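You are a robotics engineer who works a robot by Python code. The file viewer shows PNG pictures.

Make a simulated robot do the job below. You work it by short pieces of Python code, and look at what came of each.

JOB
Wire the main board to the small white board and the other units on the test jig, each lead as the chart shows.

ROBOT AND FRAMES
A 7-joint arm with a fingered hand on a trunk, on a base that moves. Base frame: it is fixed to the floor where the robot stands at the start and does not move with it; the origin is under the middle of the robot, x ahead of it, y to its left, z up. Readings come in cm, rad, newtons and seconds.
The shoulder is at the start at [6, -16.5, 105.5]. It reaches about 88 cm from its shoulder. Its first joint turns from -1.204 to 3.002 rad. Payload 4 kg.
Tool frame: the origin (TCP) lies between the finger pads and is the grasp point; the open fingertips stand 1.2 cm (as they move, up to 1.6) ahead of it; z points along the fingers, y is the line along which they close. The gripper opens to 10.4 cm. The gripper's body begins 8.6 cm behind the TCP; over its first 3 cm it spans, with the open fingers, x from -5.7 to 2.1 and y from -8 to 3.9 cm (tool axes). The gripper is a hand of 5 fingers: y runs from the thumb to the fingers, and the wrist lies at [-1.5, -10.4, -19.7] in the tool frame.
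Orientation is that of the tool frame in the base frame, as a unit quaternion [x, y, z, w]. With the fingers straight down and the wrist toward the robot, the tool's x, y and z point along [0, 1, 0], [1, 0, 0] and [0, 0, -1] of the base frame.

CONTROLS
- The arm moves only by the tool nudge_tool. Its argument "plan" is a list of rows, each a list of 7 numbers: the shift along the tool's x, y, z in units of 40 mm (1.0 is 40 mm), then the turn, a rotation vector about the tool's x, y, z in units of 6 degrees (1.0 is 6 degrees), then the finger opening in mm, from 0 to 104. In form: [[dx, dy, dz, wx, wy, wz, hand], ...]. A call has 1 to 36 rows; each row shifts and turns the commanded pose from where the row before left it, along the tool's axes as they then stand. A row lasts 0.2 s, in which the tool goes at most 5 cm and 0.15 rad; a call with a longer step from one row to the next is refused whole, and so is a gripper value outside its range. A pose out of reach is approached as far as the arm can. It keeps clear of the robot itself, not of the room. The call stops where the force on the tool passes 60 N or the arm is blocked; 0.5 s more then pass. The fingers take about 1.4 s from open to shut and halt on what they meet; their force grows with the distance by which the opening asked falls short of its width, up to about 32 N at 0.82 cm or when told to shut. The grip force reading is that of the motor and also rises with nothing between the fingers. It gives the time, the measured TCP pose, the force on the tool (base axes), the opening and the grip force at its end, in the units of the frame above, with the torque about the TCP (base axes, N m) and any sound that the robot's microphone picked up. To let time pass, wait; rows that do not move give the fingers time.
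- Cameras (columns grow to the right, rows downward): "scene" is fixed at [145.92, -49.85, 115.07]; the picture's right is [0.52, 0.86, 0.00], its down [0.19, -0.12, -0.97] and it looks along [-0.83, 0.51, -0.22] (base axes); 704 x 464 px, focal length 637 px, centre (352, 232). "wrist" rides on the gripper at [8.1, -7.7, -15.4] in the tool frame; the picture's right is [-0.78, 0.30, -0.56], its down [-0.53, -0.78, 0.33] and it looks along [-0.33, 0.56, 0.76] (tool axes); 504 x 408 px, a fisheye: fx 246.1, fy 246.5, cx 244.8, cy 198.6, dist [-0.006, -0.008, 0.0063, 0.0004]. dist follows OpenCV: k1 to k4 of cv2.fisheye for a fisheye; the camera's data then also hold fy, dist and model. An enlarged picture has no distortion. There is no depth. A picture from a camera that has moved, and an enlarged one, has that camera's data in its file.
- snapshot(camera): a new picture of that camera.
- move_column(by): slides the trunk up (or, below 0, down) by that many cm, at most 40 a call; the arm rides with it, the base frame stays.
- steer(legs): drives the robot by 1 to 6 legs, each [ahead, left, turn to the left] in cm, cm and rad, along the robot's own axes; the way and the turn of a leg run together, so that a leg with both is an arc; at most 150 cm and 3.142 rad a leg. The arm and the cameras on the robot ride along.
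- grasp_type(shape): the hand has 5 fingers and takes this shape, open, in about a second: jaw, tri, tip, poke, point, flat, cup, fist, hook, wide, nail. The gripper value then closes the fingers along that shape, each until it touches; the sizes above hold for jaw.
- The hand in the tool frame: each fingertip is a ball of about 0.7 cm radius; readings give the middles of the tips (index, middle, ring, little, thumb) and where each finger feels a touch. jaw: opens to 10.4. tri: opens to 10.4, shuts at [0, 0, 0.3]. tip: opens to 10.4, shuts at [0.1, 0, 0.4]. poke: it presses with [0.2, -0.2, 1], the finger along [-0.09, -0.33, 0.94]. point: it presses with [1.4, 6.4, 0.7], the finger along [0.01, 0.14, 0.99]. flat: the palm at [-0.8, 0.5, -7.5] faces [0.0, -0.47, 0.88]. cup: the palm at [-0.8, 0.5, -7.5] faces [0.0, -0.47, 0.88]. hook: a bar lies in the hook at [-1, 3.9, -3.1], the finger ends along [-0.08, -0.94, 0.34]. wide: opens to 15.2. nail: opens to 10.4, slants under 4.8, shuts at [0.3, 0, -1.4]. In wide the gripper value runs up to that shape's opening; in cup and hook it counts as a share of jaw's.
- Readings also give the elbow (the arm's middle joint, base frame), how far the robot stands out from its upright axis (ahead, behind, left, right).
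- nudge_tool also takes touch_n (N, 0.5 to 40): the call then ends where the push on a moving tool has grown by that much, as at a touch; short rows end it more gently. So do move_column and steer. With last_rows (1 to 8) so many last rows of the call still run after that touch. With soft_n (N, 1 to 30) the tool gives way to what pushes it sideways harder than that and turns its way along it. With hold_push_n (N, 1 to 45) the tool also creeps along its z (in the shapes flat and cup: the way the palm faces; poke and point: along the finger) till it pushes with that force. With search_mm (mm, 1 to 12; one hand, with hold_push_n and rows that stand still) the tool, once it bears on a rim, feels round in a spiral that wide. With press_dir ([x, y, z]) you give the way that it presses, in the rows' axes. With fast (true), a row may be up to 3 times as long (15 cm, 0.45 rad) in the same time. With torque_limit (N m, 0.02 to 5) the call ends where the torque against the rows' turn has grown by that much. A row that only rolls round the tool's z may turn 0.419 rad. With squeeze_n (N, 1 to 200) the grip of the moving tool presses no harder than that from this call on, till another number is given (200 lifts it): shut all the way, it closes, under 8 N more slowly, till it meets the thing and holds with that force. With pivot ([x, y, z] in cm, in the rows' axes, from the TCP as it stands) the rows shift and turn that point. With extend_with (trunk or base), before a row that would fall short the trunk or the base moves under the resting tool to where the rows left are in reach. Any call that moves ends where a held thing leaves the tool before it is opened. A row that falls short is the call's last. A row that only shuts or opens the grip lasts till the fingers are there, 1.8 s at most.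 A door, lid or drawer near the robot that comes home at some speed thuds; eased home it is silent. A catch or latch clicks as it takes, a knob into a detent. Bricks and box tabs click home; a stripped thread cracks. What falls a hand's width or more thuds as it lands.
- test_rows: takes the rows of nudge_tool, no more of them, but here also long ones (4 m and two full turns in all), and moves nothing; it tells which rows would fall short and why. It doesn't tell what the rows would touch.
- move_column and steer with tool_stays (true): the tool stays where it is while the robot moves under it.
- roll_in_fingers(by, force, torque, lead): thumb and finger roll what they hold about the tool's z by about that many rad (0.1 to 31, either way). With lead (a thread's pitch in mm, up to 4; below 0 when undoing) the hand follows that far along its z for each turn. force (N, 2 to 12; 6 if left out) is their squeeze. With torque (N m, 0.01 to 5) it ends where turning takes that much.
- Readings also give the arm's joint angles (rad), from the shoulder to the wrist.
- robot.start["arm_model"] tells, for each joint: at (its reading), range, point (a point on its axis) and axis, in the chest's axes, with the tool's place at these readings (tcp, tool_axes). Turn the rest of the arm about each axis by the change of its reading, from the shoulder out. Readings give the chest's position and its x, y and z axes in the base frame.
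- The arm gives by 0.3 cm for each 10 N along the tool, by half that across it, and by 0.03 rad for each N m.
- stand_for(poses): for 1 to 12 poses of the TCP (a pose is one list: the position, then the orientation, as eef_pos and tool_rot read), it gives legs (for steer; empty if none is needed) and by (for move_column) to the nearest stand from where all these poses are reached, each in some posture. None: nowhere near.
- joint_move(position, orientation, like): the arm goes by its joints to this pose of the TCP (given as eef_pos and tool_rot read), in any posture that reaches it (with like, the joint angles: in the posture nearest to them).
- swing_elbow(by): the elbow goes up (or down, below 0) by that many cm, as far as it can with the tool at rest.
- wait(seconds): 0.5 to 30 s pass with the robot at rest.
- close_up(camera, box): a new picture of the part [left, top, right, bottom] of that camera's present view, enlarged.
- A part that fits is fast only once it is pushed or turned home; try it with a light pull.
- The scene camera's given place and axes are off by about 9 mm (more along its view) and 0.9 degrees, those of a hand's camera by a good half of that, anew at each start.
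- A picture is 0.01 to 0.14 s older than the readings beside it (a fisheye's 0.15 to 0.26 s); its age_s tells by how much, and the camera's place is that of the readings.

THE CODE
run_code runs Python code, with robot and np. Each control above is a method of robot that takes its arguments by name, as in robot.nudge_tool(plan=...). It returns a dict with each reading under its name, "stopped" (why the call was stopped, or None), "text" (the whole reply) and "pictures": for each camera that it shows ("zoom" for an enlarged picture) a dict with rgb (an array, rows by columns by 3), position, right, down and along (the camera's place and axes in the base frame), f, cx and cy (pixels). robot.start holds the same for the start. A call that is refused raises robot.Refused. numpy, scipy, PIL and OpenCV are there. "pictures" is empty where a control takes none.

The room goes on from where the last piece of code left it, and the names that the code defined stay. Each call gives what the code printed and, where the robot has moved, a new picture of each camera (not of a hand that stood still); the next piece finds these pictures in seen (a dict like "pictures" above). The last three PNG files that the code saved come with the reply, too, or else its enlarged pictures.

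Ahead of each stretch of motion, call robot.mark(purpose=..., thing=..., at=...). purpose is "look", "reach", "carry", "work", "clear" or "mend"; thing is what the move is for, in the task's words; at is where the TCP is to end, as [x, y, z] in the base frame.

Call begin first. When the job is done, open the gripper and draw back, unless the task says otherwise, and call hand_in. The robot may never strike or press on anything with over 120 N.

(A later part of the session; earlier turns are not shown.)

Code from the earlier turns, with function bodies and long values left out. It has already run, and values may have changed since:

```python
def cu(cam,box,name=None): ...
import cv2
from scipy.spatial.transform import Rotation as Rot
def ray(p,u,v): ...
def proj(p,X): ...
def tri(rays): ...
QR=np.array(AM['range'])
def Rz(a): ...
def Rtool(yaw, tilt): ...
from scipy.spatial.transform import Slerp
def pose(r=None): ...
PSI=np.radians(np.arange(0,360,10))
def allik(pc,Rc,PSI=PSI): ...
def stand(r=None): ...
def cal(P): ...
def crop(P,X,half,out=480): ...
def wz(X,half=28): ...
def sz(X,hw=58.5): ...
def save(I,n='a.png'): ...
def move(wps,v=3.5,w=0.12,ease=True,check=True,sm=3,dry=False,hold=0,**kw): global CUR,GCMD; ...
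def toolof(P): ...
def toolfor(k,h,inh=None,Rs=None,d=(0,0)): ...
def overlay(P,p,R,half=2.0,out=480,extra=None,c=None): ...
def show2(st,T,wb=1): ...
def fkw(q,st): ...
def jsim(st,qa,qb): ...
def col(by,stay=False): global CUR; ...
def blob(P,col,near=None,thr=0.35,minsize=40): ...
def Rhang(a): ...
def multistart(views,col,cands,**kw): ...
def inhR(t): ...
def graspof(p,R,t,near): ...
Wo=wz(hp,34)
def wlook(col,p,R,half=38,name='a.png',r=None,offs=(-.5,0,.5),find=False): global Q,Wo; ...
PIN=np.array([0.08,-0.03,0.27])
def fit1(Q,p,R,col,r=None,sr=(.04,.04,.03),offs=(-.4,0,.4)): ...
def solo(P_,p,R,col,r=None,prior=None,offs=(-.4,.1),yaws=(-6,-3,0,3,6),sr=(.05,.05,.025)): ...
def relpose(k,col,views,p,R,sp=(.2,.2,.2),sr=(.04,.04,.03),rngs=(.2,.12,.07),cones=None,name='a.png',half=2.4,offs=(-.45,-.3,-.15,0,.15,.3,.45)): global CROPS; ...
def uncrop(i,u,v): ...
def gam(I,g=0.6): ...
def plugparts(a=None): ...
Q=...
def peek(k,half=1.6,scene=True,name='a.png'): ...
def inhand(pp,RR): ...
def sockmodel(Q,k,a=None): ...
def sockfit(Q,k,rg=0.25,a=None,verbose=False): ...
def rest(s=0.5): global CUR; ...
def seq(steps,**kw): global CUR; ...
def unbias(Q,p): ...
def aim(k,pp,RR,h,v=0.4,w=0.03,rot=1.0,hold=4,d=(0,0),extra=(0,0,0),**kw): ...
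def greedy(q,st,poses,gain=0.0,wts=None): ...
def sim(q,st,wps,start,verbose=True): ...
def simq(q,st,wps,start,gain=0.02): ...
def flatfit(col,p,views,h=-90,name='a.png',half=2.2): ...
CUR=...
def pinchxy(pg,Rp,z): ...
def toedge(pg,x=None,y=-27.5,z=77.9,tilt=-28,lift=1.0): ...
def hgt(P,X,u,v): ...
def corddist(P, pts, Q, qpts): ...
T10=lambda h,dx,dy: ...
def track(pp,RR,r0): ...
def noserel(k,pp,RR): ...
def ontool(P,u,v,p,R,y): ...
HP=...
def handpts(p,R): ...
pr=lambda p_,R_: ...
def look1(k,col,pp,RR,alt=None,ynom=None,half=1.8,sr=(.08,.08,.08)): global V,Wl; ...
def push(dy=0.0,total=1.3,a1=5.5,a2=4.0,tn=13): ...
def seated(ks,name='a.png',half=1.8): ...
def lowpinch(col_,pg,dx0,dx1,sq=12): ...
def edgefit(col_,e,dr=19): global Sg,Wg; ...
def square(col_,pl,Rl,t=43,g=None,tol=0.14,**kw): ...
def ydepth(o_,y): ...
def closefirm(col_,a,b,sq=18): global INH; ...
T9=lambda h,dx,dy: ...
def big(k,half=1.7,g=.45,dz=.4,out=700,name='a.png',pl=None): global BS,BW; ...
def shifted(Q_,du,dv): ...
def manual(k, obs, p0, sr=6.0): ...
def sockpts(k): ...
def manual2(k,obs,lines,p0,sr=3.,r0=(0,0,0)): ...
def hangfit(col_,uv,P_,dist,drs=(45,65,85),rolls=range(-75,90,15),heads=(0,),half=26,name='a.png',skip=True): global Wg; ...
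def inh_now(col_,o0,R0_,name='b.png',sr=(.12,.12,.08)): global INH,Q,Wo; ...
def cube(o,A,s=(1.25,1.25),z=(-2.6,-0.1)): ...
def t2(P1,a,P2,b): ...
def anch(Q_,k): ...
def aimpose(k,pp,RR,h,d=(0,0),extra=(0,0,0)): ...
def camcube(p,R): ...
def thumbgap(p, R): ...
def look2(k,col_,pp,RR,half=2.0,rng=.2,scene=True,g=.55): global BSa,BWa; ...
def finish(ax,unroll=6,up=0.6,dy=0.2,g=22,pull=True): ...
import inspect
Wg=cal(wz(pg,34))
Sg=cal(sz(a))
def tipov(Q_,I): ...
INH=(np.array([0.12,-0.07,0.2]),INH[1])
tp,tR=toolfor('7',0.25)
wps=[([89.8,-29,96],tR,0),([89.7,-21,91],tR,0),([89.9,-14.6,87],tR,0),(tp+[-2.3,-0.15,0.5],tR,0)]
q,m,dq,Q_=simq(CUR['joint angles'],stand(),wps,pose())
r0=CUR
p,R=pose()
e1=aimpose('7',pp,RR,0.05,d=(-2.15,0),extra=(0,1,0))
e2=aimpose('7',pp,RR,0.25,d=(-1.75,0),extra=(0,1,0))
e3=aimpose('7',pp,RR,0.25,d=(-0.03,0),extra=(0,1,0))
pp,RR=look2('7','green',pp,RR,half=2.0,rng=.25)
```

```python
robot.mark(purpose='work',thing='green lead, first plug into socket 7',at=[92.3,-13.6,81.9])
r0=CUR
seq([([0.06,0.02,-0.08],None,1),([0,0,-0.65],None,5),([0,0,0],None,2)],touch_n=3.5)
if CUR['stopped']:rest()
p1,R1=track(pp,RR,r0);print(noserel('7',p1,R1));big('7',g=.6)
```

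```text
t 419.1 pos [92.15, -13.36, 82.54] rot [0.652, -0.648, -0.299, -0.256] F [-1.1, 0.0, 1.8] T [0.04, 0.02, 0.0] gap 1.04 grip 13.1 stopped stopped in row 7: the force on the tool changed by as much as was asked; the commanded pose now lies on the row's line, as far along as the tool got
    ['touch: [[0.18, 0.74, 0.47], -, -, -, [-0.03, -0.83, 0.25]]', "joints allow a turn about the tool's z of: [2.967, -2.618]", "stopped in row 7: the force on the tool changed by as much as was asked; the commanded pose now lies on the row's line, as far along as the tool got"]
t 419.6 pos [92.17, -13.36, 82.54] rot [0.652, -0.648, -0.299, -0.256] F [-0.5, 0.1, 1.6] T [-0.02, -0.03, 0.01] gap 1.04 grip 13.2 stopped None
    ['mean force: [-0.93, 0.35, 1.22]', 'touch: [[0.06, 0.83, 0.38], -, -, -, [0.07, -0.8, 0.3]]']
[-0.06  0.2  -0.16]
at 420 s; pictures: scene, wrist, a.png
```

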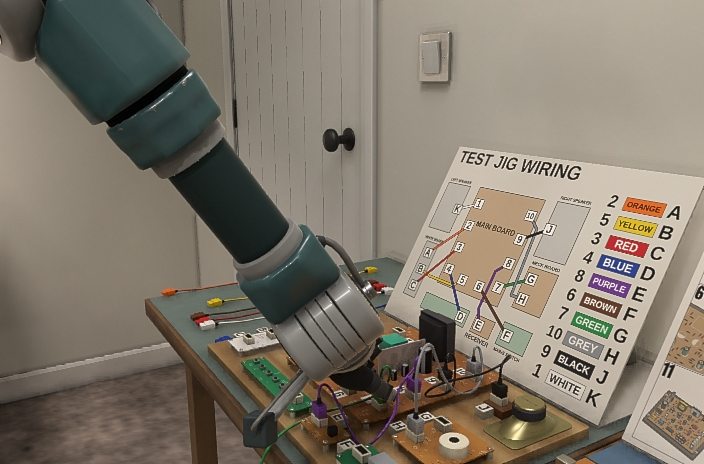

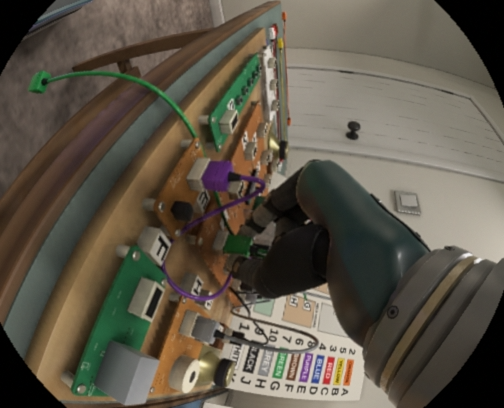

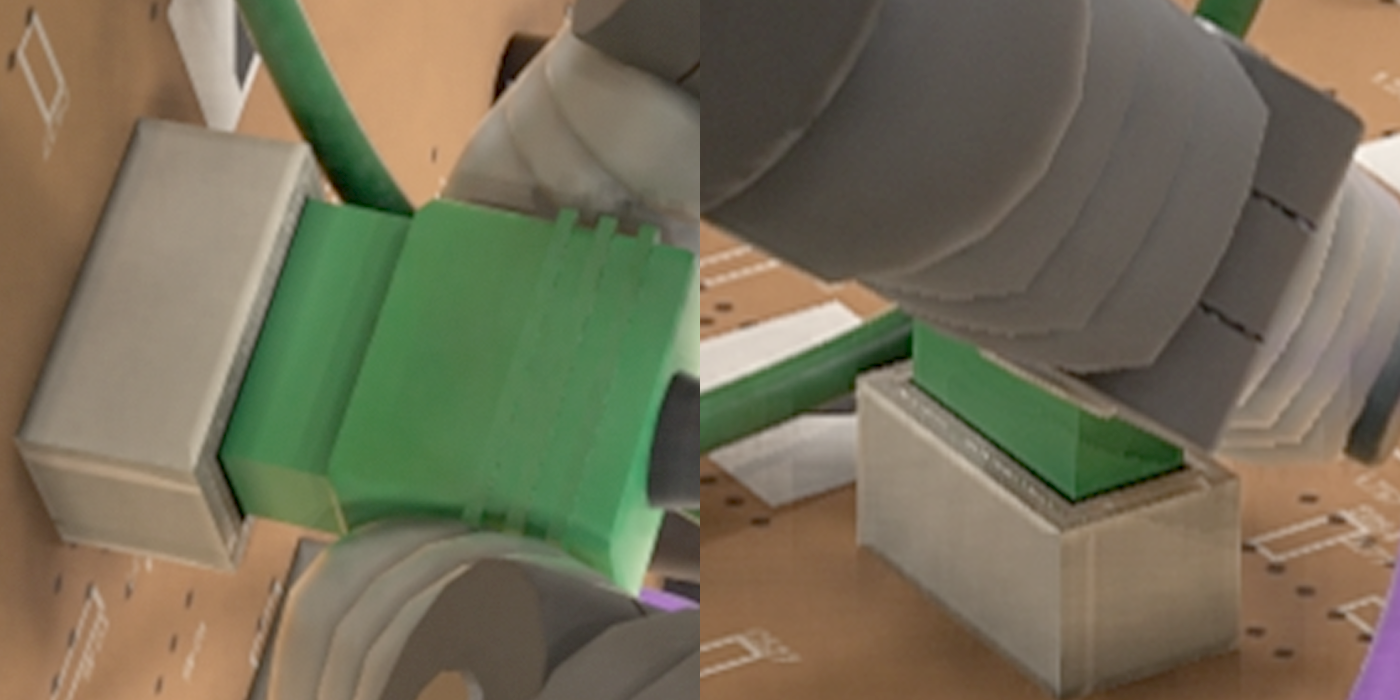

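```python
def push2(dy1=-0.08,dy2=-0.25,total=1.2,a1=3.5,a2=2.5,tn=13,dx=0.07):
    p,R=pose();ax=R[:,2]*0.9+R[:,0]*(-0.25);ax/=np.linalg.norm(ax)
    seq([([dx/2,dy1,-0.45],ax*a1,4),([dx/2,dy2,-(total-0.45)],ax*a2,5),([0,0,0],None,3)],piv=np.array([0,0.15,-0.4]),touch_n=tn)
    if CUR['stopped']:rest()
    t=np.array(CUR['fingertips']);print('tips',t[0],t[4]);return ax
ax=push2();big('7',g=.6,half=1.9,dz=.6)
```

```text
t 422.1 pos [92.26, -13.66, 81.64] rot [-0.621, 0.674, 0.324, 0.234] F [0.1, 0.7, 8.9] T [0.07, 0.03, -0.02] gap 0.86 grip 13.4 stopped None
    ['mean force: [-0.42, 0.15, 9.87]', 'touch: [[-0.02, 0.87, 0.32], -, -, -, [-0.24, -0.67, 0.29]]', "joints allow a turn about the tool's z of: [2.793, -2.618]", 'heard: snap']
tips [-0.03  1.26  0.45] [-0.43 -1.17  0.18]
at 422 s; pictures: scene, wrist, a.png
```

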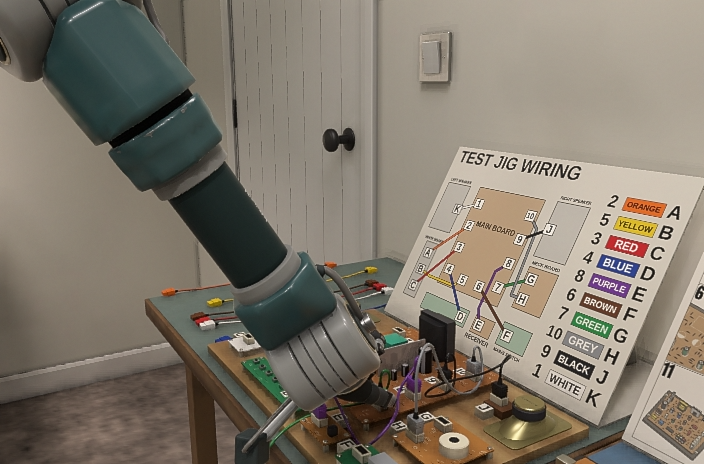

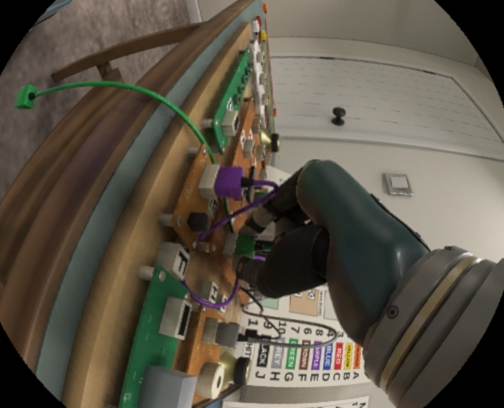

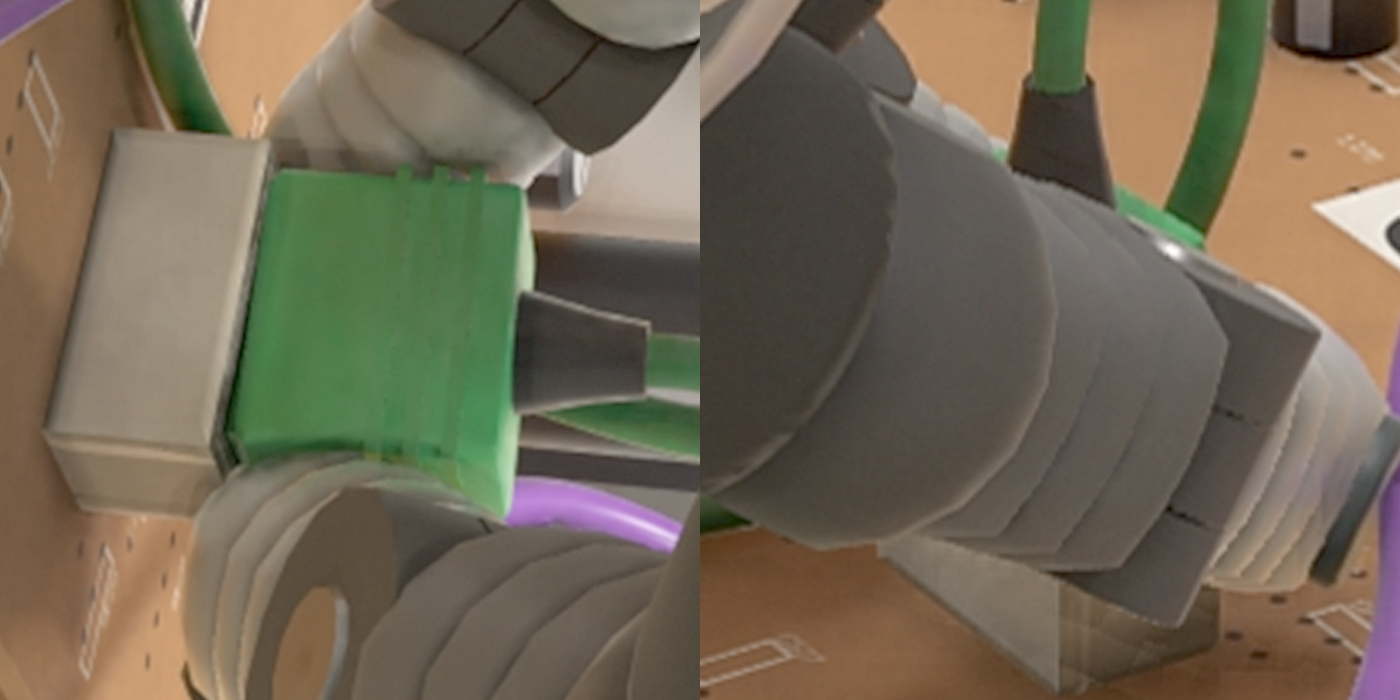

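```python
finish(ax,unroll=5,up=0.5,dy=0.2,g=22)
W=robot.snapshot(camera='wrist')['pictures']['wrist'];save(W['rgb'],'b.png');peek('7',name='c.png')
```

```text
t 423.6 pos [92.28, -13.6, 81.83] rot [-0.647, 0.653, 0.302, 0.254] F [-0.6, -0.8, 3.4] T [0.0, 0.04, 0.04] gap 0.82 grip 13.2 stopped None
    ['mean force: [-0.42, -0.49, 3.72]', 'touch: [[-0.03, 0.8, 0.33], -, -, -, [-0.23, -0.81, 0.32]]', "joints allow a turn about the tool's z of: [2.967, -2.618]"]
t 424.5 pos [92.24, -13.56, 82.04] rot [-0.648, 0.652, 0.301, 0.254] F [-1.7, 1.5, -2.1] T [-0.02, 0.0, 0.02] gap 0.79 grip 13.4 stopped None
    ['mean force: [-0.67, 0.43, -1.45]', 'touch: [[-0.03, 0.7, 0.5], -, -, -, [-0.12, -0.88, 0.39]]', "joints allow a turn about the tool's z of: [2.967, -2.618]"]
pull [-0.67, 0.43, -1.45]
t 425.8 pos [92.29, -13.71, 82.07] rot [-0.647, 0.652, 0.301, 0.255] F [-0.1, 0.4, -0.5] T [0.0, 0.01, -0.02] gap 2.18 grip 0.1 stopped None
    ['mean force: [-0.34, 0.57, -0.9]', "joints allow a turn about the tool's z of: [2.967, -2.618]"]
at 426 s; pictures: scene, wrist, b.png, c.png
```

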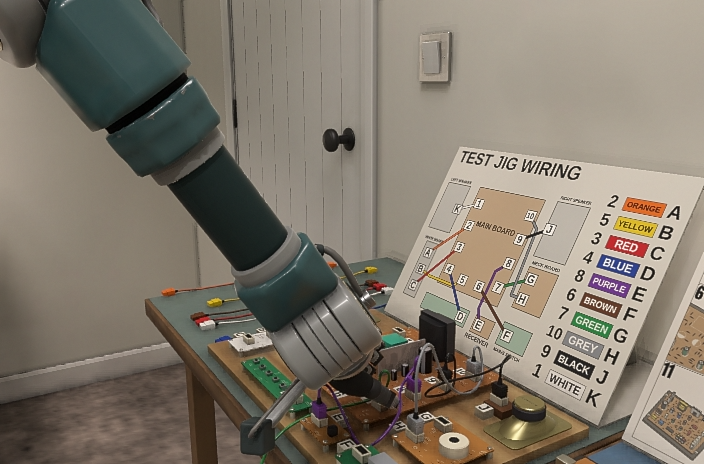

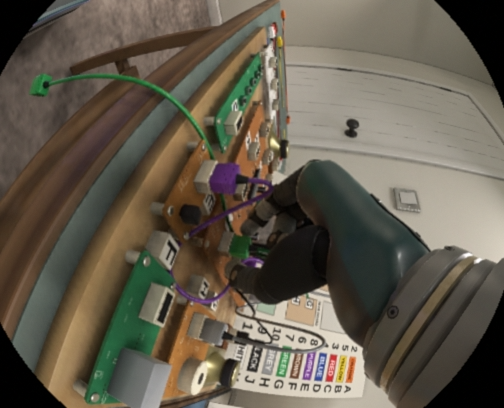

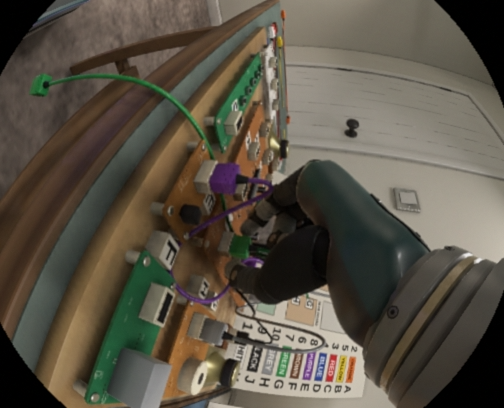

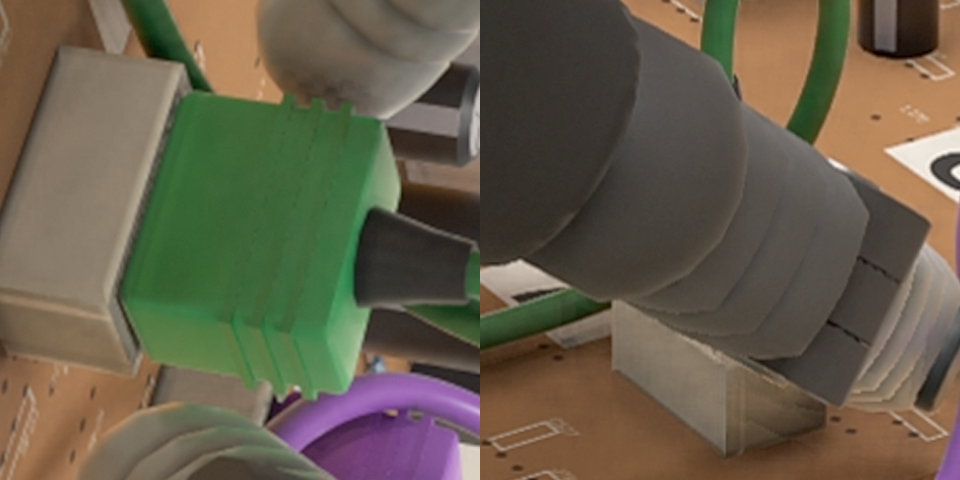

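```python
o,d=ray(cal(W),42,85);print(o,d,[ (o+d*s).round(1) for s in (14,16,18,20)])
pl,Rl=hangfit('green',(42,85),W,18,drs=(65,85),rolls=range(-75,90,15),half=22,skip=False)
print(CUR['joint angles'],stand())
```

```text
[100.79 -30.91  86.6 ] [-0.48  0.1  -0.87] [array([ 94.1, -29.4,  74.4]), array([ 93.2, -29.2,  72.6]), array([ 92.2, -29. ,  70.9]), array([ 91.3, -28.8,  69.1])]
best inliers 89
best inliers 92
[ 90.27 -28.6   67.1 ] droop 81.4 head 41.5 roll -6.8 nose dir [-0.03 -0.15 -0.99]
[1.117, 1.337, -2.117, 1.297, 0.382, 0.803, -0.302] (50.57, -58.82, np.float64(90.26355872680313), 127.66)
at 426 s; pictures: a.png
```

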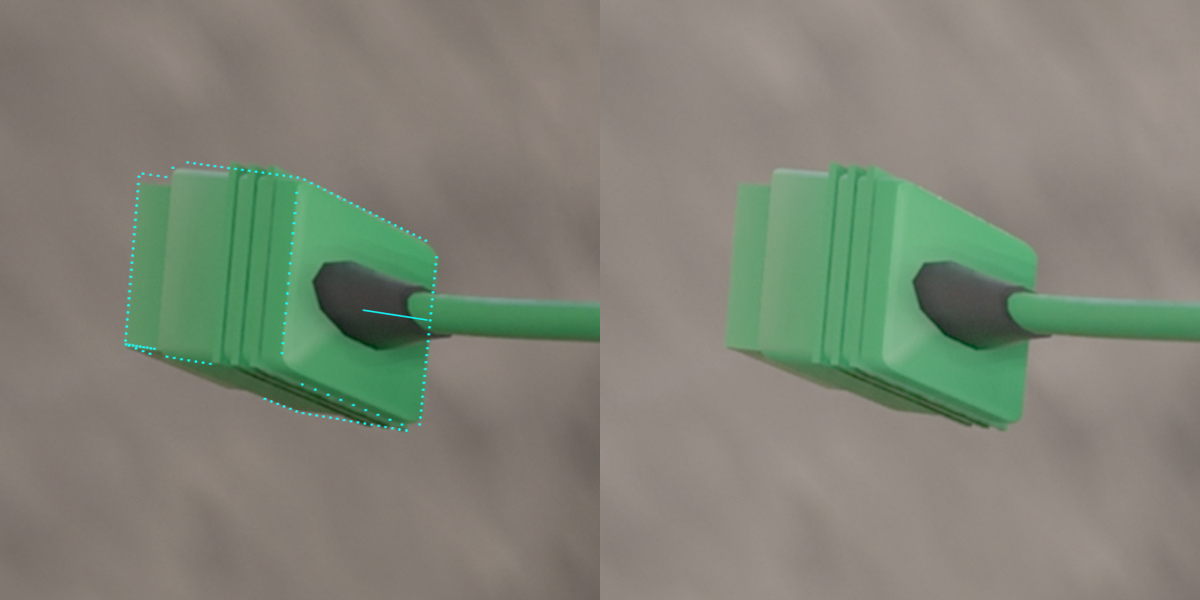

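```python
print(Rl.round(2))
for t in (45,50,55):
    gp,gR,Rl_=graspof(pl,Rl,t,pose()[1]);print(t,gp,'y',gR[:,1].round(2),'z',gR[:,2].round(2));handpts(gp,gR)
cu('wrist',[0,40,200,240],'b.png')
```

```text
[[ 0.74  0.67 -0.03]
 [ 0.66 -0.74 -0.15]
 [-0.12  0.09 -0.99]]
45 [ 90.34 -28.68  67.37] y [-0.74 -0.66  0.12] z [-0.49  0.42 -0.76]
  ringlow   [ 89.4 -28.4  71.6]
  ringlow2  [ 88.1 -29.5  72.2]
  litlow    [ 89.1 -27.7  73.2]
  litlow2   [ 87.8 -28.7  73.9]
  litback   [ 88.2 -28.7  75. ]
  litmcp    [ 89.5 -30.4  77.4]
  midlow    [ 89.1 -30.8  70.9]
  idxpip    [ 89.1 -32.7  69.9]
  thumbbase [ 98.5 -29.7  70.7]
  cam       [107.3 -35.1  73.1]
  wrist     [107.1 -29.1  82.1]
  thumbip   [ 93.5 -28.2  67.8]
  thumbmcp  [ 96.2 -28.4  69.2]
50 [ 90.36 -28.7   67.35] y [-0.74 -0.66  0.12] z [-0.53  0.47 -0.71]
  ringlow   [ 89.7 -28.7  71.7]
  ringlow2  [ 88.3 -29.8  72.2]
  litlow    [ 89.4 -28.1  73.3]
  litlow2   [ 88.1 -29.1  74. ]
  litback   [ 88.7 -29.2  75.1]
  litmcp    [ 90.  -31.1  77.3]
  midlow    [ 89.3 -31.1  70.8]
  idxpip    [ 89.2 -32.9  69.7]
  thumbbase [ 98.7 -30.   70.2]
  cam       [107.5 -35.6  71.6]
  wrist     [107.9 -30.3  81.1]
  thumbip   [ 93.6 -28.3  67.6]
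  thumbmcp  [ 96.3 -28.6  68.9]
55 [ 90.37 -28.71  67.34] y [-0.74 -0.66  0.12] z [-0.56  0.52 -0.64]
  ringlow   [ 90.  -29.   71.7]
  ringlow2  [ 88.6 -30.1  72.3]
  litlow    [ 89.8 -28.5  73.4]
  litlow2   [ 88.5 -29.5  74.1]
  litback   [ 89.1 -29.7  75.1]
  litmcp    [ 90.6 -31.8  77.1]
  midlow    [ 89.4 -31.3  70.7]
  idxpip    [ 89.3 -33.   69.5]
  thumbbase [ 98.8 -30.3  69.6]
  cam       [107.7 -36.   70.2]
  wrist     [108.7 -31.3  79.9]
  thumbip   [ 93.6 -28.4  67.4]
  thumbmcp  [ 96.4 -28.8  68.5]
at 426 s; pictures: b.png
```

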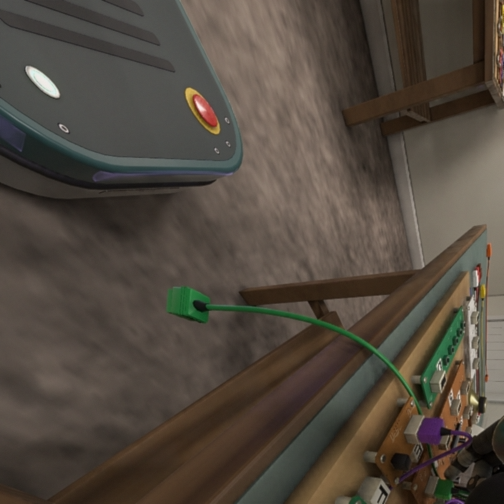

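```python
S=cal(robot.snapshot(camera='scene')['pictures']['scene']);p,R=pose();wc=p+R@np.array(HP['wrist']);print(wc,proj(S,wc),'px/cm',S['f']/((wc-S['position'])@S['along']))
I=S['rgb'].copy()
for X in [wc]+[p+R@np.array(v) for v in [(-1.5,-7,-13),(-1.5,-4,-8),HP['cam']]]:
    u,v=proj(S,X)[0];cv2.circle(I,(int(u),int(v)),int(5*S['f']/((X-S['position'])@S['along'])),(255,0,0),1);cv2.circle(I,(int(u),int(v)),2,(255,255,0),-1)
save(cv2.resize(I[200:464,180:480],None,fx=3,fy=3,interpolation=cv2.INTER_CUBIC),'a.png')
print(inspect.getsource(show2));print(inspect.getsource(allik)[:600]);print(QR);print(CUR['elbow'])
```

```text
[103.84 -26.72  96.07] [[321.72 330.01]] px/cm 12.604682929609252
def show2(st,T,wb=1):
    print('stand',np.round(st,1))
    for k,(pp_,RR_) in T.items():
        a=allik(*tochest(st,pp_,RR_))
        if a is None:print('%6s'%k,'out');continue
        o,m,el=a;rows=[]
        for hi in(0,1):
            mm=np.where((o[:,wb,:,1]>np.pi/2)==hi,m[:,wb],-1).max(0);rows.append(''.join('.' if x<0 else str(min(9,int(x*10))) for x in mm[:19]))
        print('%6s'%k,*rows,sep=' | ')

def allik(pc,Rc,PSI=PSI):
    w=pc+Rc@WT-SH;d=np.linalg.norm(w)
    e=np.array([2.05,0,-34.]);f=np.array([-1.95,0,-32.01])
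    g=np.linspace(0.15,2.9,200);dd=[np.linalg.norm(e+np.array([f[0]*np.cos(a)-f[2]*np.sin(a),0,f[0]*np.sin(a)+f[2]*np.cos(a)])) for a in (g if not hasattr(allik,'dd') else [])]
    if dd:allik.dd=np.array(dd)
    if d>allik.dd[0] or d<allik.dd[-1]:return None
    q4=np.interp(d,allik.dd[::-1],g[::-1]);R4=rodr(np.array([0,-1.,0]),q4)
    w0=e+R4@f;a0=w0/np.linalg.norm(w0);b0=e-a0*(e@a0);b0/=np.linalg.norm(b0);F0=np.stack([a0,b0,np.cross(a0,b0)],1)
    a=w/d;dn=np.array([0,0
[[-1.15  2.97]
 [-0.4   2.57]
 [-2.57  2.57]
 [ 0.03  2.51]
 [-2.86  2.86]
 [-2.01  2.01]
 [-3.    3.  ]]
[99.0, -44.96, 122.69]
at 426 s; pictures: a.png
```

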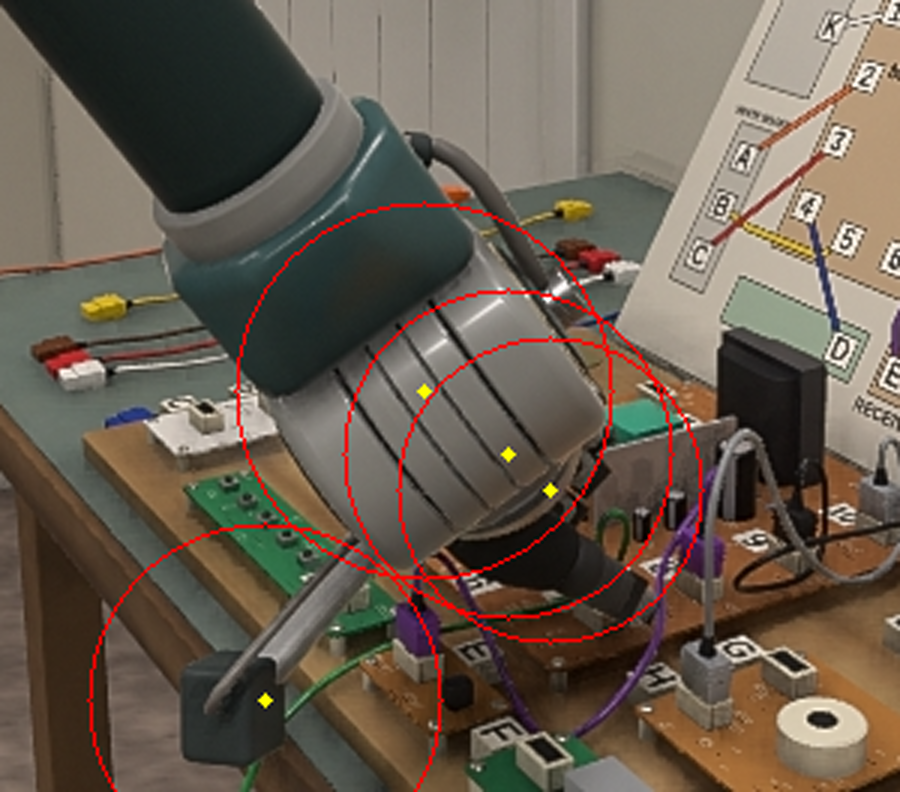

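```python
gp,gR,Rl_=graspof(pl,Rl,56,pose()[1]);st=stand()
tG=toolfor('G',0.2,inh=(PIN,inhR(56)))
for dz in (0,-8,-14,-20):
    show2((st[0],st[1],st[2],st[3]+dz),{'now':pose(),'ret':(np.array([91,-30,92.]),Rtool(195,52)),'pre':(gp-gR[:,2]*5,gR),'grasp':(gp,gR),'up':(np.array([95,-27,90.]),Rtool(185,56)),'G':tG})
print(np.degrees(PSI[:19]))
```

```text
stand [ 50.6 -58.8  90.3 127.7]
   now | 234567899999993.... | ...................
   ret | ...0134321.......22 | ......0111112467764
   pre | 0000001111111111111 | ...................
 grasp out
    up | ..023454320......21 | ......0110000148852
     G | 3345678899999962... | ...................
stand [ 50.6 -58.8  90.3 119.7]
   now | 0234568877679...... | ..............1110.
   ret | ...012421........02 | .....00123344555443
   pre | ......011233444541. | ...................
 grasp | .....0112334455541. | ...................
    up | ..01344310.......03 | .....00123345566554
     G | 22356788999994..... | ...................
stand [ 50.6 -58.8  90.3 113.7]
   now | 01235677653........ | ...........18865432
   ret | ...01231..........1 | ....011223334433322
   pre | .......012344553... | .............0.....
 grasp | ......01234455640.. | ...................
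    up | ..0134320.........1 | ....001223344444433
     G | 123456787765....... | ............9543221
stand [ 50.6 -58.8  90.3 107.7]
   now | .023467642....00000 | .....00001487765321
   ret | ...01220..........0 | ...0122233333222110
   pre | .......012321...... | ..............5420.
 grasp | ......012345562.... | ...................
    up | ..013431..........0 | ...0112233333333221
     G | 01345677640.......0 | ..........188765432
[  0.  10.  20.  30.  40.  50.  60.  70.  80.  90. 100. 110. 120. 130. 140. 150. 160. 170. 180.]
at 426 s; pictures: none, as the robot has not moved
```

```python
p,R=pose();robot.mark(purpose='clear',thing='green plug in socket 7',at=[92.5,-33,88])
Rm=Slerp([0,1],Rot.from_matrix([R,gR]))
wps=[(p-R[:,2]*2.2+[0,0,1.0],R,24),([92.3,-18.5,88],R,28),([92.3,-26,90.5],Rm(.35).as_matrix(),30),([93.5,-33,86],Rm(.8).as_matrix(),30)]
q,m,dq,Q_=simq(CUR['joint angles'],stand(),wps,pose());print(q.round(2),m,dq)
if m>0.05:
    move(wps,v=2.5,sm=3);print(CUR['joint angles'])
    robot.mark(purpose='reach',thing='green lead, second plug',at=[float(x) for x in gp])
    col(-10);seated(['7'],name='b.png')
```

```text
[ 0.93  1.57 -2.04  1.31 -0.06  1.35 -0.51] 0.4689943256559914 0.1164810365735871
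t 428.8 pos [93.54, -32.96, 86.06] rot [0.786, -0.45, -0.396, -0.154] F [-0.1, 0.7, 0.6] T [0.01, 0.0, 0.04] gap 2.8 grip 0.0 stopped None
    ["joints allow a turn about the tool's z of: [4.014, -2.793]"]
[1.063, 1.573, -2.164, 1.304, -0.068, 1.356, -0.506]
t 430.5 pos [93.51, -32.94, 76.24] rot [0.786, -0.45, -0.396, -0.154] F [-1.0, 0.9, 0.3] T [0.0, 0.01, 0.01] gap 2.8 grip 0.2 stopped None
   q [1.065, 1.576, -2.162, 1.306, -0.07, 1.356, -0.504] elbow [100.7, -52.26, 115.78] chest [50.56, -58.94, 117.75]
at 430 s; pictures: scene, wrist, b.png
```

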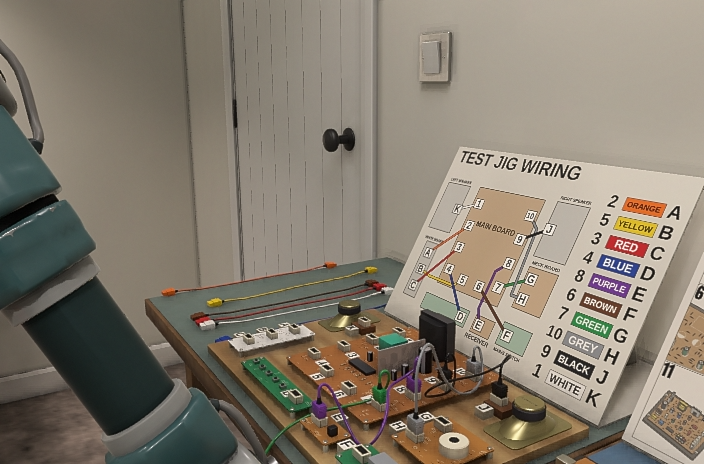

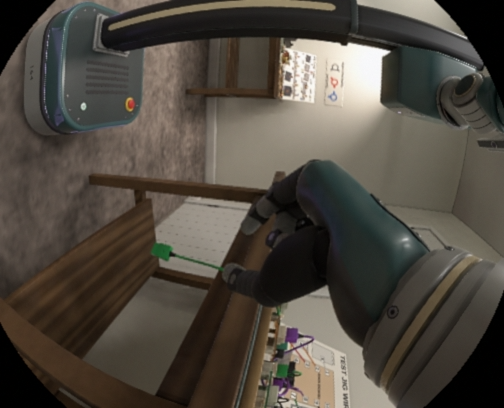

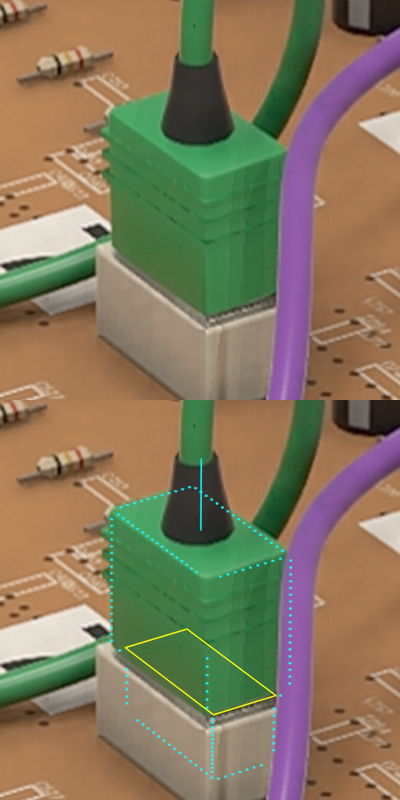

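```python
Wold=Wg;W=seen['wrist'];o,d=ray(cal(W),161,251);o0=np.array(Wold['position']);X,err=tri([(o,d),(o0,(pl-o0)/np.linalg.norm(pl-o0))]);print(X,err)
Wg=cal(wz(X,26))
a,b=multistart([Wg],'green',[(X,Rl@Rz(np.radians(r))) for r in (-20,-10,0,10,20)],sp=(1.5,1.5,1.5),sr=(.2,.2,.2),rngs=(.4,.25,.15,.08));print(a,b.round(2))
a2,b2=multistart([Wg,Wold],'green',[(X,b),(a,b)],sp=(1.5,1.5,1.5),sr=(.2,.2,.2),rngs=(.4,.25,.15,.08));print(a2,b2.round(2))
save(np.hstack([gam(overlay(Wg,a,b,2.4,500),.6),gam(overlay(Wg,a2,b2,2.4,500),.6),gam(overlay(Wold,a2,b2,2.4,500),.6)]))
```

```text
[ 89.82 -28.4   66.07] [np.float64(0.12406834569197056), np.float64(0.12406834569198356)]
best inliers 73
[ 89.18 -27.82  65.85] [[ 0.66  0.72 -0.18]
 [ 0.74 -0.67  0.04]
 [-0.09 -0.16 -0.98]]
best inliers 129
[ 90.05 -28.54  66.65] [[ 0.76  0.65  0.01]
 [ 0.65 -0.75 -0.13]
 [-0.07  0.1  -0.99]]
at 430 s; pictures: a.png
```

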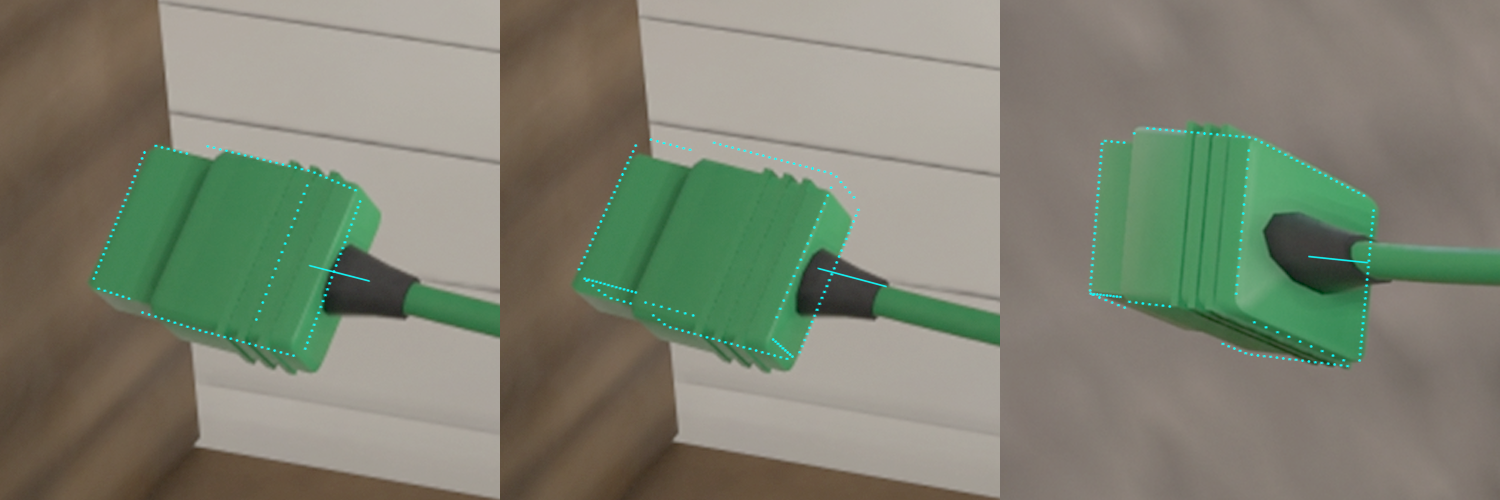

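```python
d=a2-Wg['position'];d/=np.linalg.norm(d)
a,b=multistart([Wg],'green',[(a2+np.array(Wg['down'])*s+d*u,b2) for s in (0.1,.2) for u in (0,.4)],sp=(1,1,1),sr=(.1,.1,.1),rngs=(.2,.12,.07));print(a,b.round(2))
save(gam(overlay(Wg,a,b,2.4,500),.6),'b.png')
pl,Rl=a,b;gp,gR,Rl=graspof(pl,Rl,56,pose()[1]);print(gp);handpts(gp,gR)
```

```text
best inliers 73
[ 89.92 -28.27  66.49] [[ 0.72  0.69  0.04]
 [ 0.69 -0.71 -0.17]
 [-0.09  0.15 -0.98]]
[ 90.01 -28.38  66.74]
  ringlow   [ 89.4 -28.6  71.1]
  ringlow2  [ 88.1 -29.8  71.6]
  litlow    [ 89.1 -28.1  72.7]
  litlow2   [ 87.9 -29.2  73.3]
  litback   [ 88.4 -29.4  74.4]
  litmcp    [ 89.8 -31.3  76.6]
  midlow    [ 89.  -31.   70.1]
  idxpip    [ 89.  -32.7  68.9]
  thumbbase [ 98.4 -29.6  69.4]
  cam       [107.4 -35.   70.6]
  wrist     [107.7 -30.2  80.2]
  thumbip   [ 93.2 -27.9  67. ]
  thumbmcp  [ 96.  -28.2  68.3]
at 430 s; pictures: b.png
```

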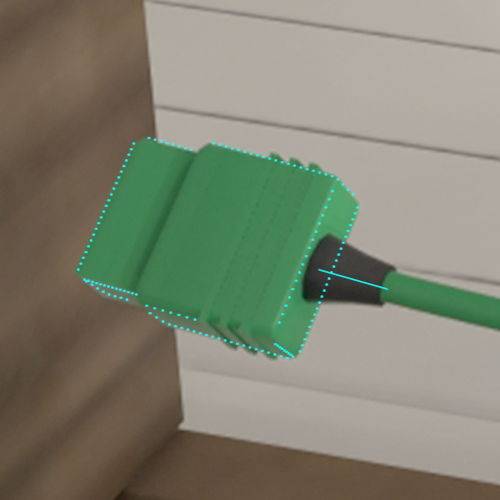

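```python
Rl2=Rz(np.radians(-5))@Rl
gp,gR,_=graspof(pl,Rl2,57,pose()[1]);print(gp,gp+gR@np.array(HP['wrist']))
wps=[(gp-gR[:,2]*6+[0,-0.5,0],gR,30),(gp-gR[:,2]*2.2,gR,30)]
q,m,dq,Q_=simq(CUR['joint angles'],stand(),wps,pose());print(q.round(2),m,dq)
if m>0.05:
    move(wps,v=1.2,w=0.08,sm=2,hold=2,touch_n=4)
    a,b,o_,Ri_=wlook('green',pl,Rl,offs=(-.4,0,.4));print(b.round(2))
```

```text
[ 90.   -28.39  66.74] [107.6  -31.93  80.01]
[ 0.84  1.29 -2.07  1.07  0.02  1.33 -0.6 ] 0.4103376780469885 0.09349317938629031
t 434.9 pos [90.98, -29.76, 68.05] rot [0.812, -0.413, -0.387, -0.14] F [0.3, 0.0, 0.4] T [-0.02, 0.0, 0.01] gap 2.8 grip 0.0 stopped None
    ['mean force: [0.04, -0.27, -0.1]', "joints allow a turn about the tool's z of: [3.84, -1.745]"]
best inliers 68
[ 89.81 -28.28  66.63] droop 81.7 head 42.4 roll -4.0 in tool [-0.14 -0.06  2.3 ] axes x [-0.06 -1.    0.04] z [ 0.83 -0.03  0.56]
[[ 0.74  0.68  0.03]
 [ 0.67 -0.73 -0.14]
 [-0.07  0.13 -0.99]]
at 435 s; pictures: scene, wrist, a.png
```

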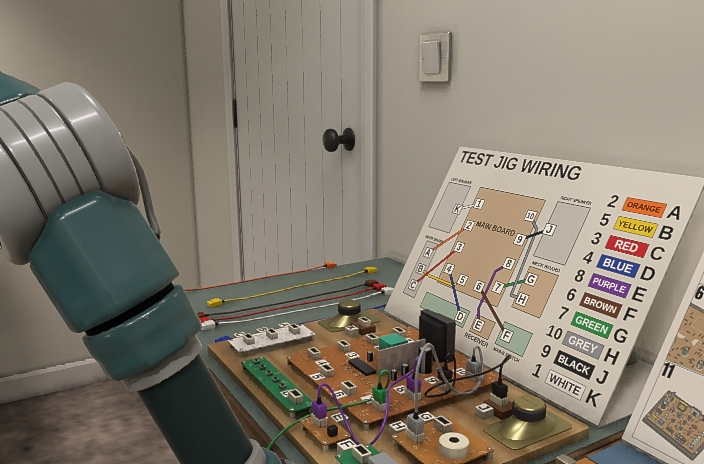

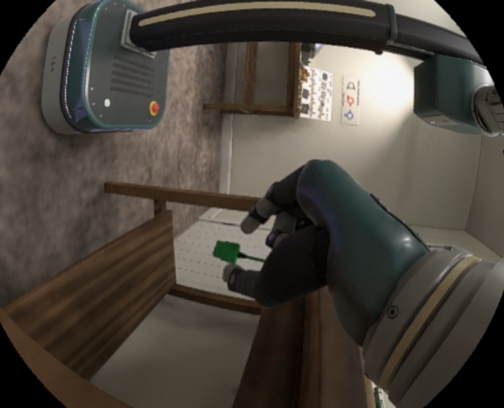

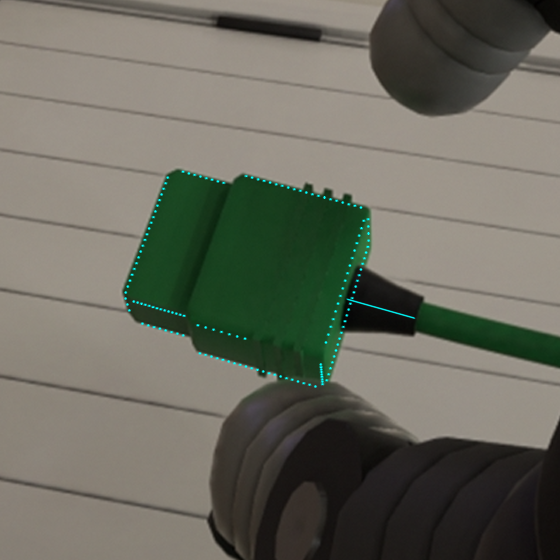

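```python
p,R=pose();s=o_-PIN-[0,0,0.04]
move([(p+R@s,R,26)],v=0.6,ease=False,check=False,hold=3,touch_n=3)
a,b,o_,Ri_=wlook('green',a,b,offs=(-.3,0,.3));print(b.round(2))
```

```text
t 436.5 pos [90.05, -28.35, 66.96] rot [0.812, -0.413, -0.387, -0.14] F [0.0, -0.4, -0.5] T [-0.01, -0.01, 0.01] gap 2.64 grip 0.1 stopped None
    ['mean force: [-0.14, -0.31, 0.18]', "joints allow a turn about the tool's z of: [3.84, -1.745]"]
best inliers 72
[ 89.77 -28.28  66.56] droop 82.6 head 44.1 roll -4.3 in tool [0.03 0.09 0.36] axes x [-0.08 -1.    0.06] z [ 0.82 -0.03  0.58]
[[ 0.72  0.7   0.02]
 [ 0.69 -0.71 -0.13]
 [-0.08  0.1  -0.99]]
at 437 s; pictures: scene, wrist, a.png
```

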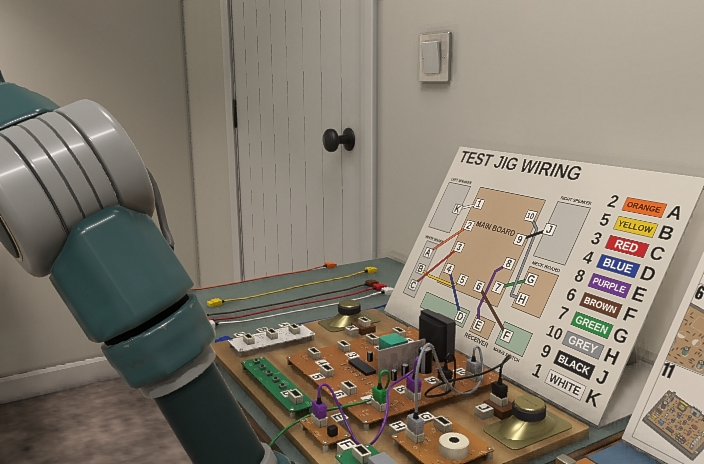

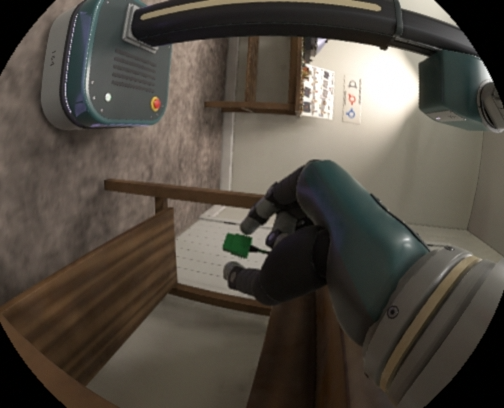

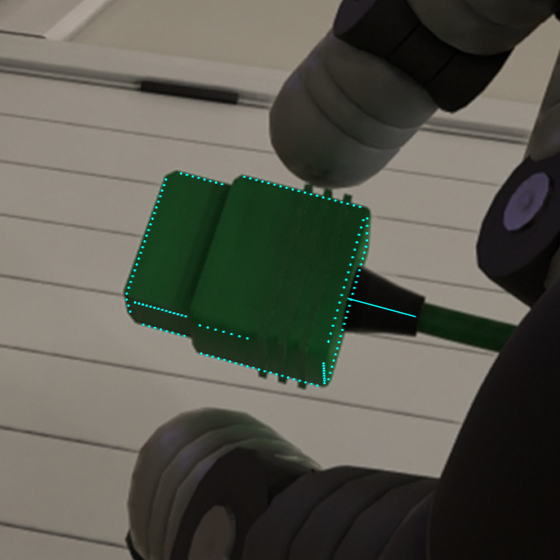

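```python
a,b=closefirm('green',a,b,12);a,b=inh_now('green',INH[0],INH[1])
```

```text
t 437.8 pos [90.06, -28.35, 66.97] rot [0.812, -0.413, -0.387, -0.14] F [-0.5, 0.1, -0.8] T [0.01, -0.01, 0.0] gap 1.56 grip 7.1 stopped None
    ['mean force: [-0.2, -0.29, -0.05]', 'touch: [[0.09, 0.72, 0.35], -, -, -, [0.06, -0.96, 0.17]]', "joints allow a turn about the tool's z of: [3.84, -1.745]"]
t 438.6 pos [90.05, -28.35, 66.97] rot [0.812, -0.413, -0.387, -0.14] F [0.4, 0.5, -0.5] T [0.03, 0.03, -0.03] gap 1.49 grip 12.0 stopped None
    ['mean force: [-0.13, 0.11, -0.16]', 'touch: [[0.21, 0.79, 0.24], -, -, -, [0.18, -0.89, 0.3]]', "joints allow a turn about the tool's z of: [3.84, -1.745]"]
tips [0.27 1.04 0.32] [-0.02 -1.49  0.22]
best inliers 66
[ 90.16 -28.31  66.58] droop 82.4 head 49.9 roll -2.4 in tool [ 0.18 -0.2   0.13] axes x [-0.17 -0.98  0.12] z [ 0.83 -0.08  0.56]
best inliers 64
in hand [ 0.2  -0.23  0.08] axis [ 0.83 -0.08  0.56] x [-0.11 -0.99  0.02] tips [0.27 1.04 0.32] [-0.02 -1.49  0.22]
at 439 s; pictures: scene, wrist, a.png, b.png
```

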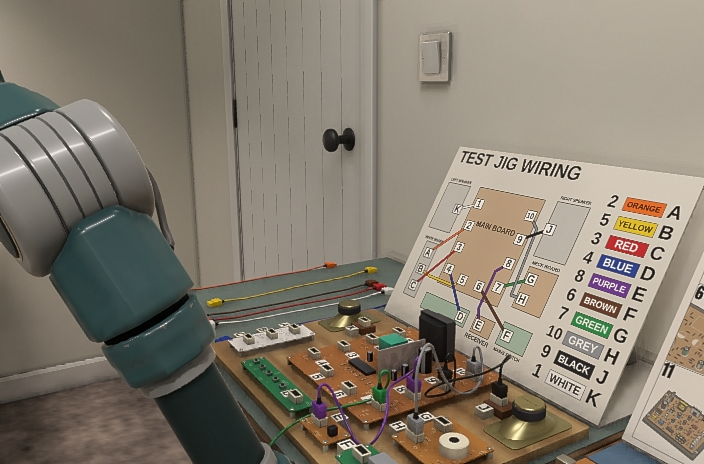

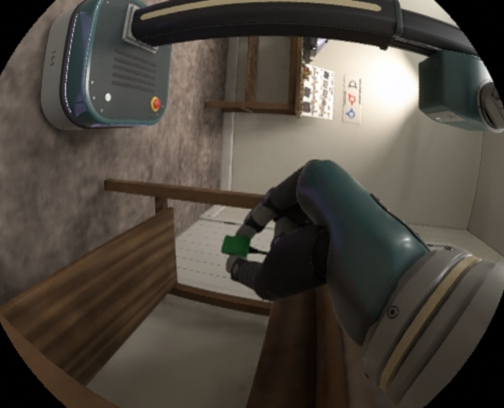

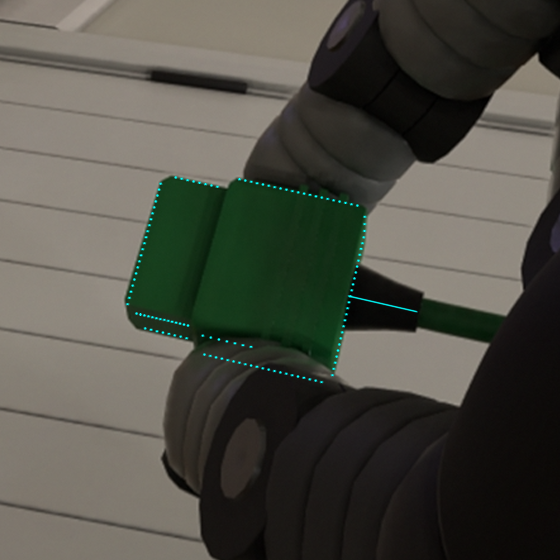

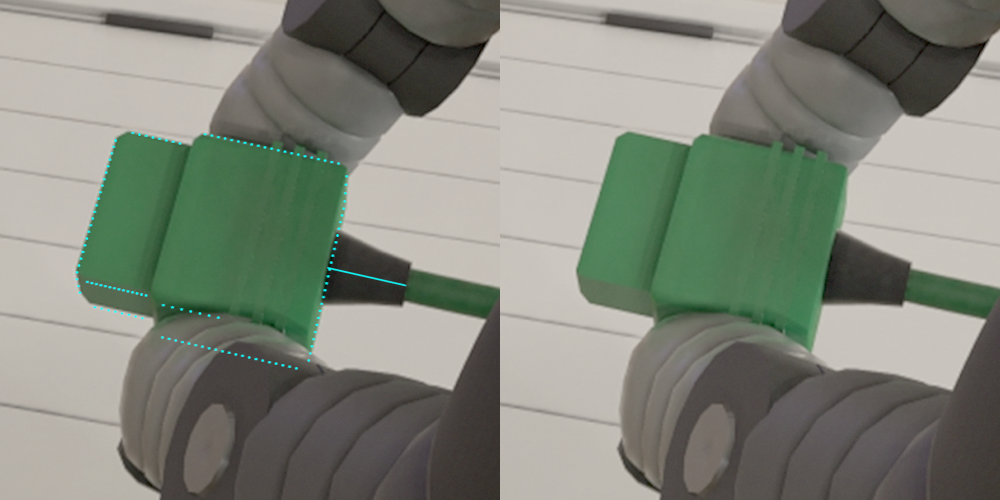

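```python
Qc=crop(Q,a,2.2,500);tp_,tR_=toolof(Wo);o,d=ray(Qc,208,437);r1=(tR_.T@(o-tp_),tR_.T@d)
a0=np.array([58.12,-27.36,77.65]);Sc=crop(Sg,a0,2.2,600);P0=np.array([58.04,-27.13,77.66]);R0_=Rot.from_quat([0.697,-0.672,0.164,0.189]).as_matrix()
o,d=ray(Sc,428,187);r2=(R0_.T@(o-P0),R0_.T@d);X,err=tri([r1,r2]);print('thumb ip screw (tool)',X,err);TIP=X
S2=cal(sz(np.array([101.5,-11.5,81])));S2c=crop(S2,np.array([101.5,-11.5,81]),5,800);save(S2c['rgb'],'a.png');save(gam(Sc['rgb'],.6),'b.png')
tp,tR=toolfor('G',-0.69);print(tp,tR.round(2),'screw at',tp+tR@X);handpts(tp,tR)
```

```text
thumb ip screw (tool) [ 0.86 -2.53 -1.62] [np.float64(0.01364590366252832), np.float64(0.013645903662529255)]
[ 99.11 -10.24  81.95] [[-0.11 -0.99  0.02]
 [-0.55  0.08  0.83]
 [-0.83  0.08 -0.56]] screw at [101.49 -12.26  81.95]
  ringlow   [ 98.4 -10.6  86.3]
  ringlow2  [ 96.7 -10.4  86.8]
  litlow    [ 98.6 -10.3  88. ]
  litlow2   [ 96.9 -10.2  88.6]
  litback   [ 97.2 -10.8  89.6]
  litmcp    [ 96.6 -13.5  91.4]
  midlow    [ 96.4 -11.7  85.1]
  idxpip    [ 95.1 -12.6  83.7]
  thumbbase [103.7 -17.7  83.7]
  cam       [105.5 -28.1  83.3]
  wrist     [109.2 -26.6  93.4]
  thumbip   [101.6 -12.4  82. ]
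  thumbmcp  [103.2 -14.8  82.9]
at 439 s; pictures: a.png, b.png
```

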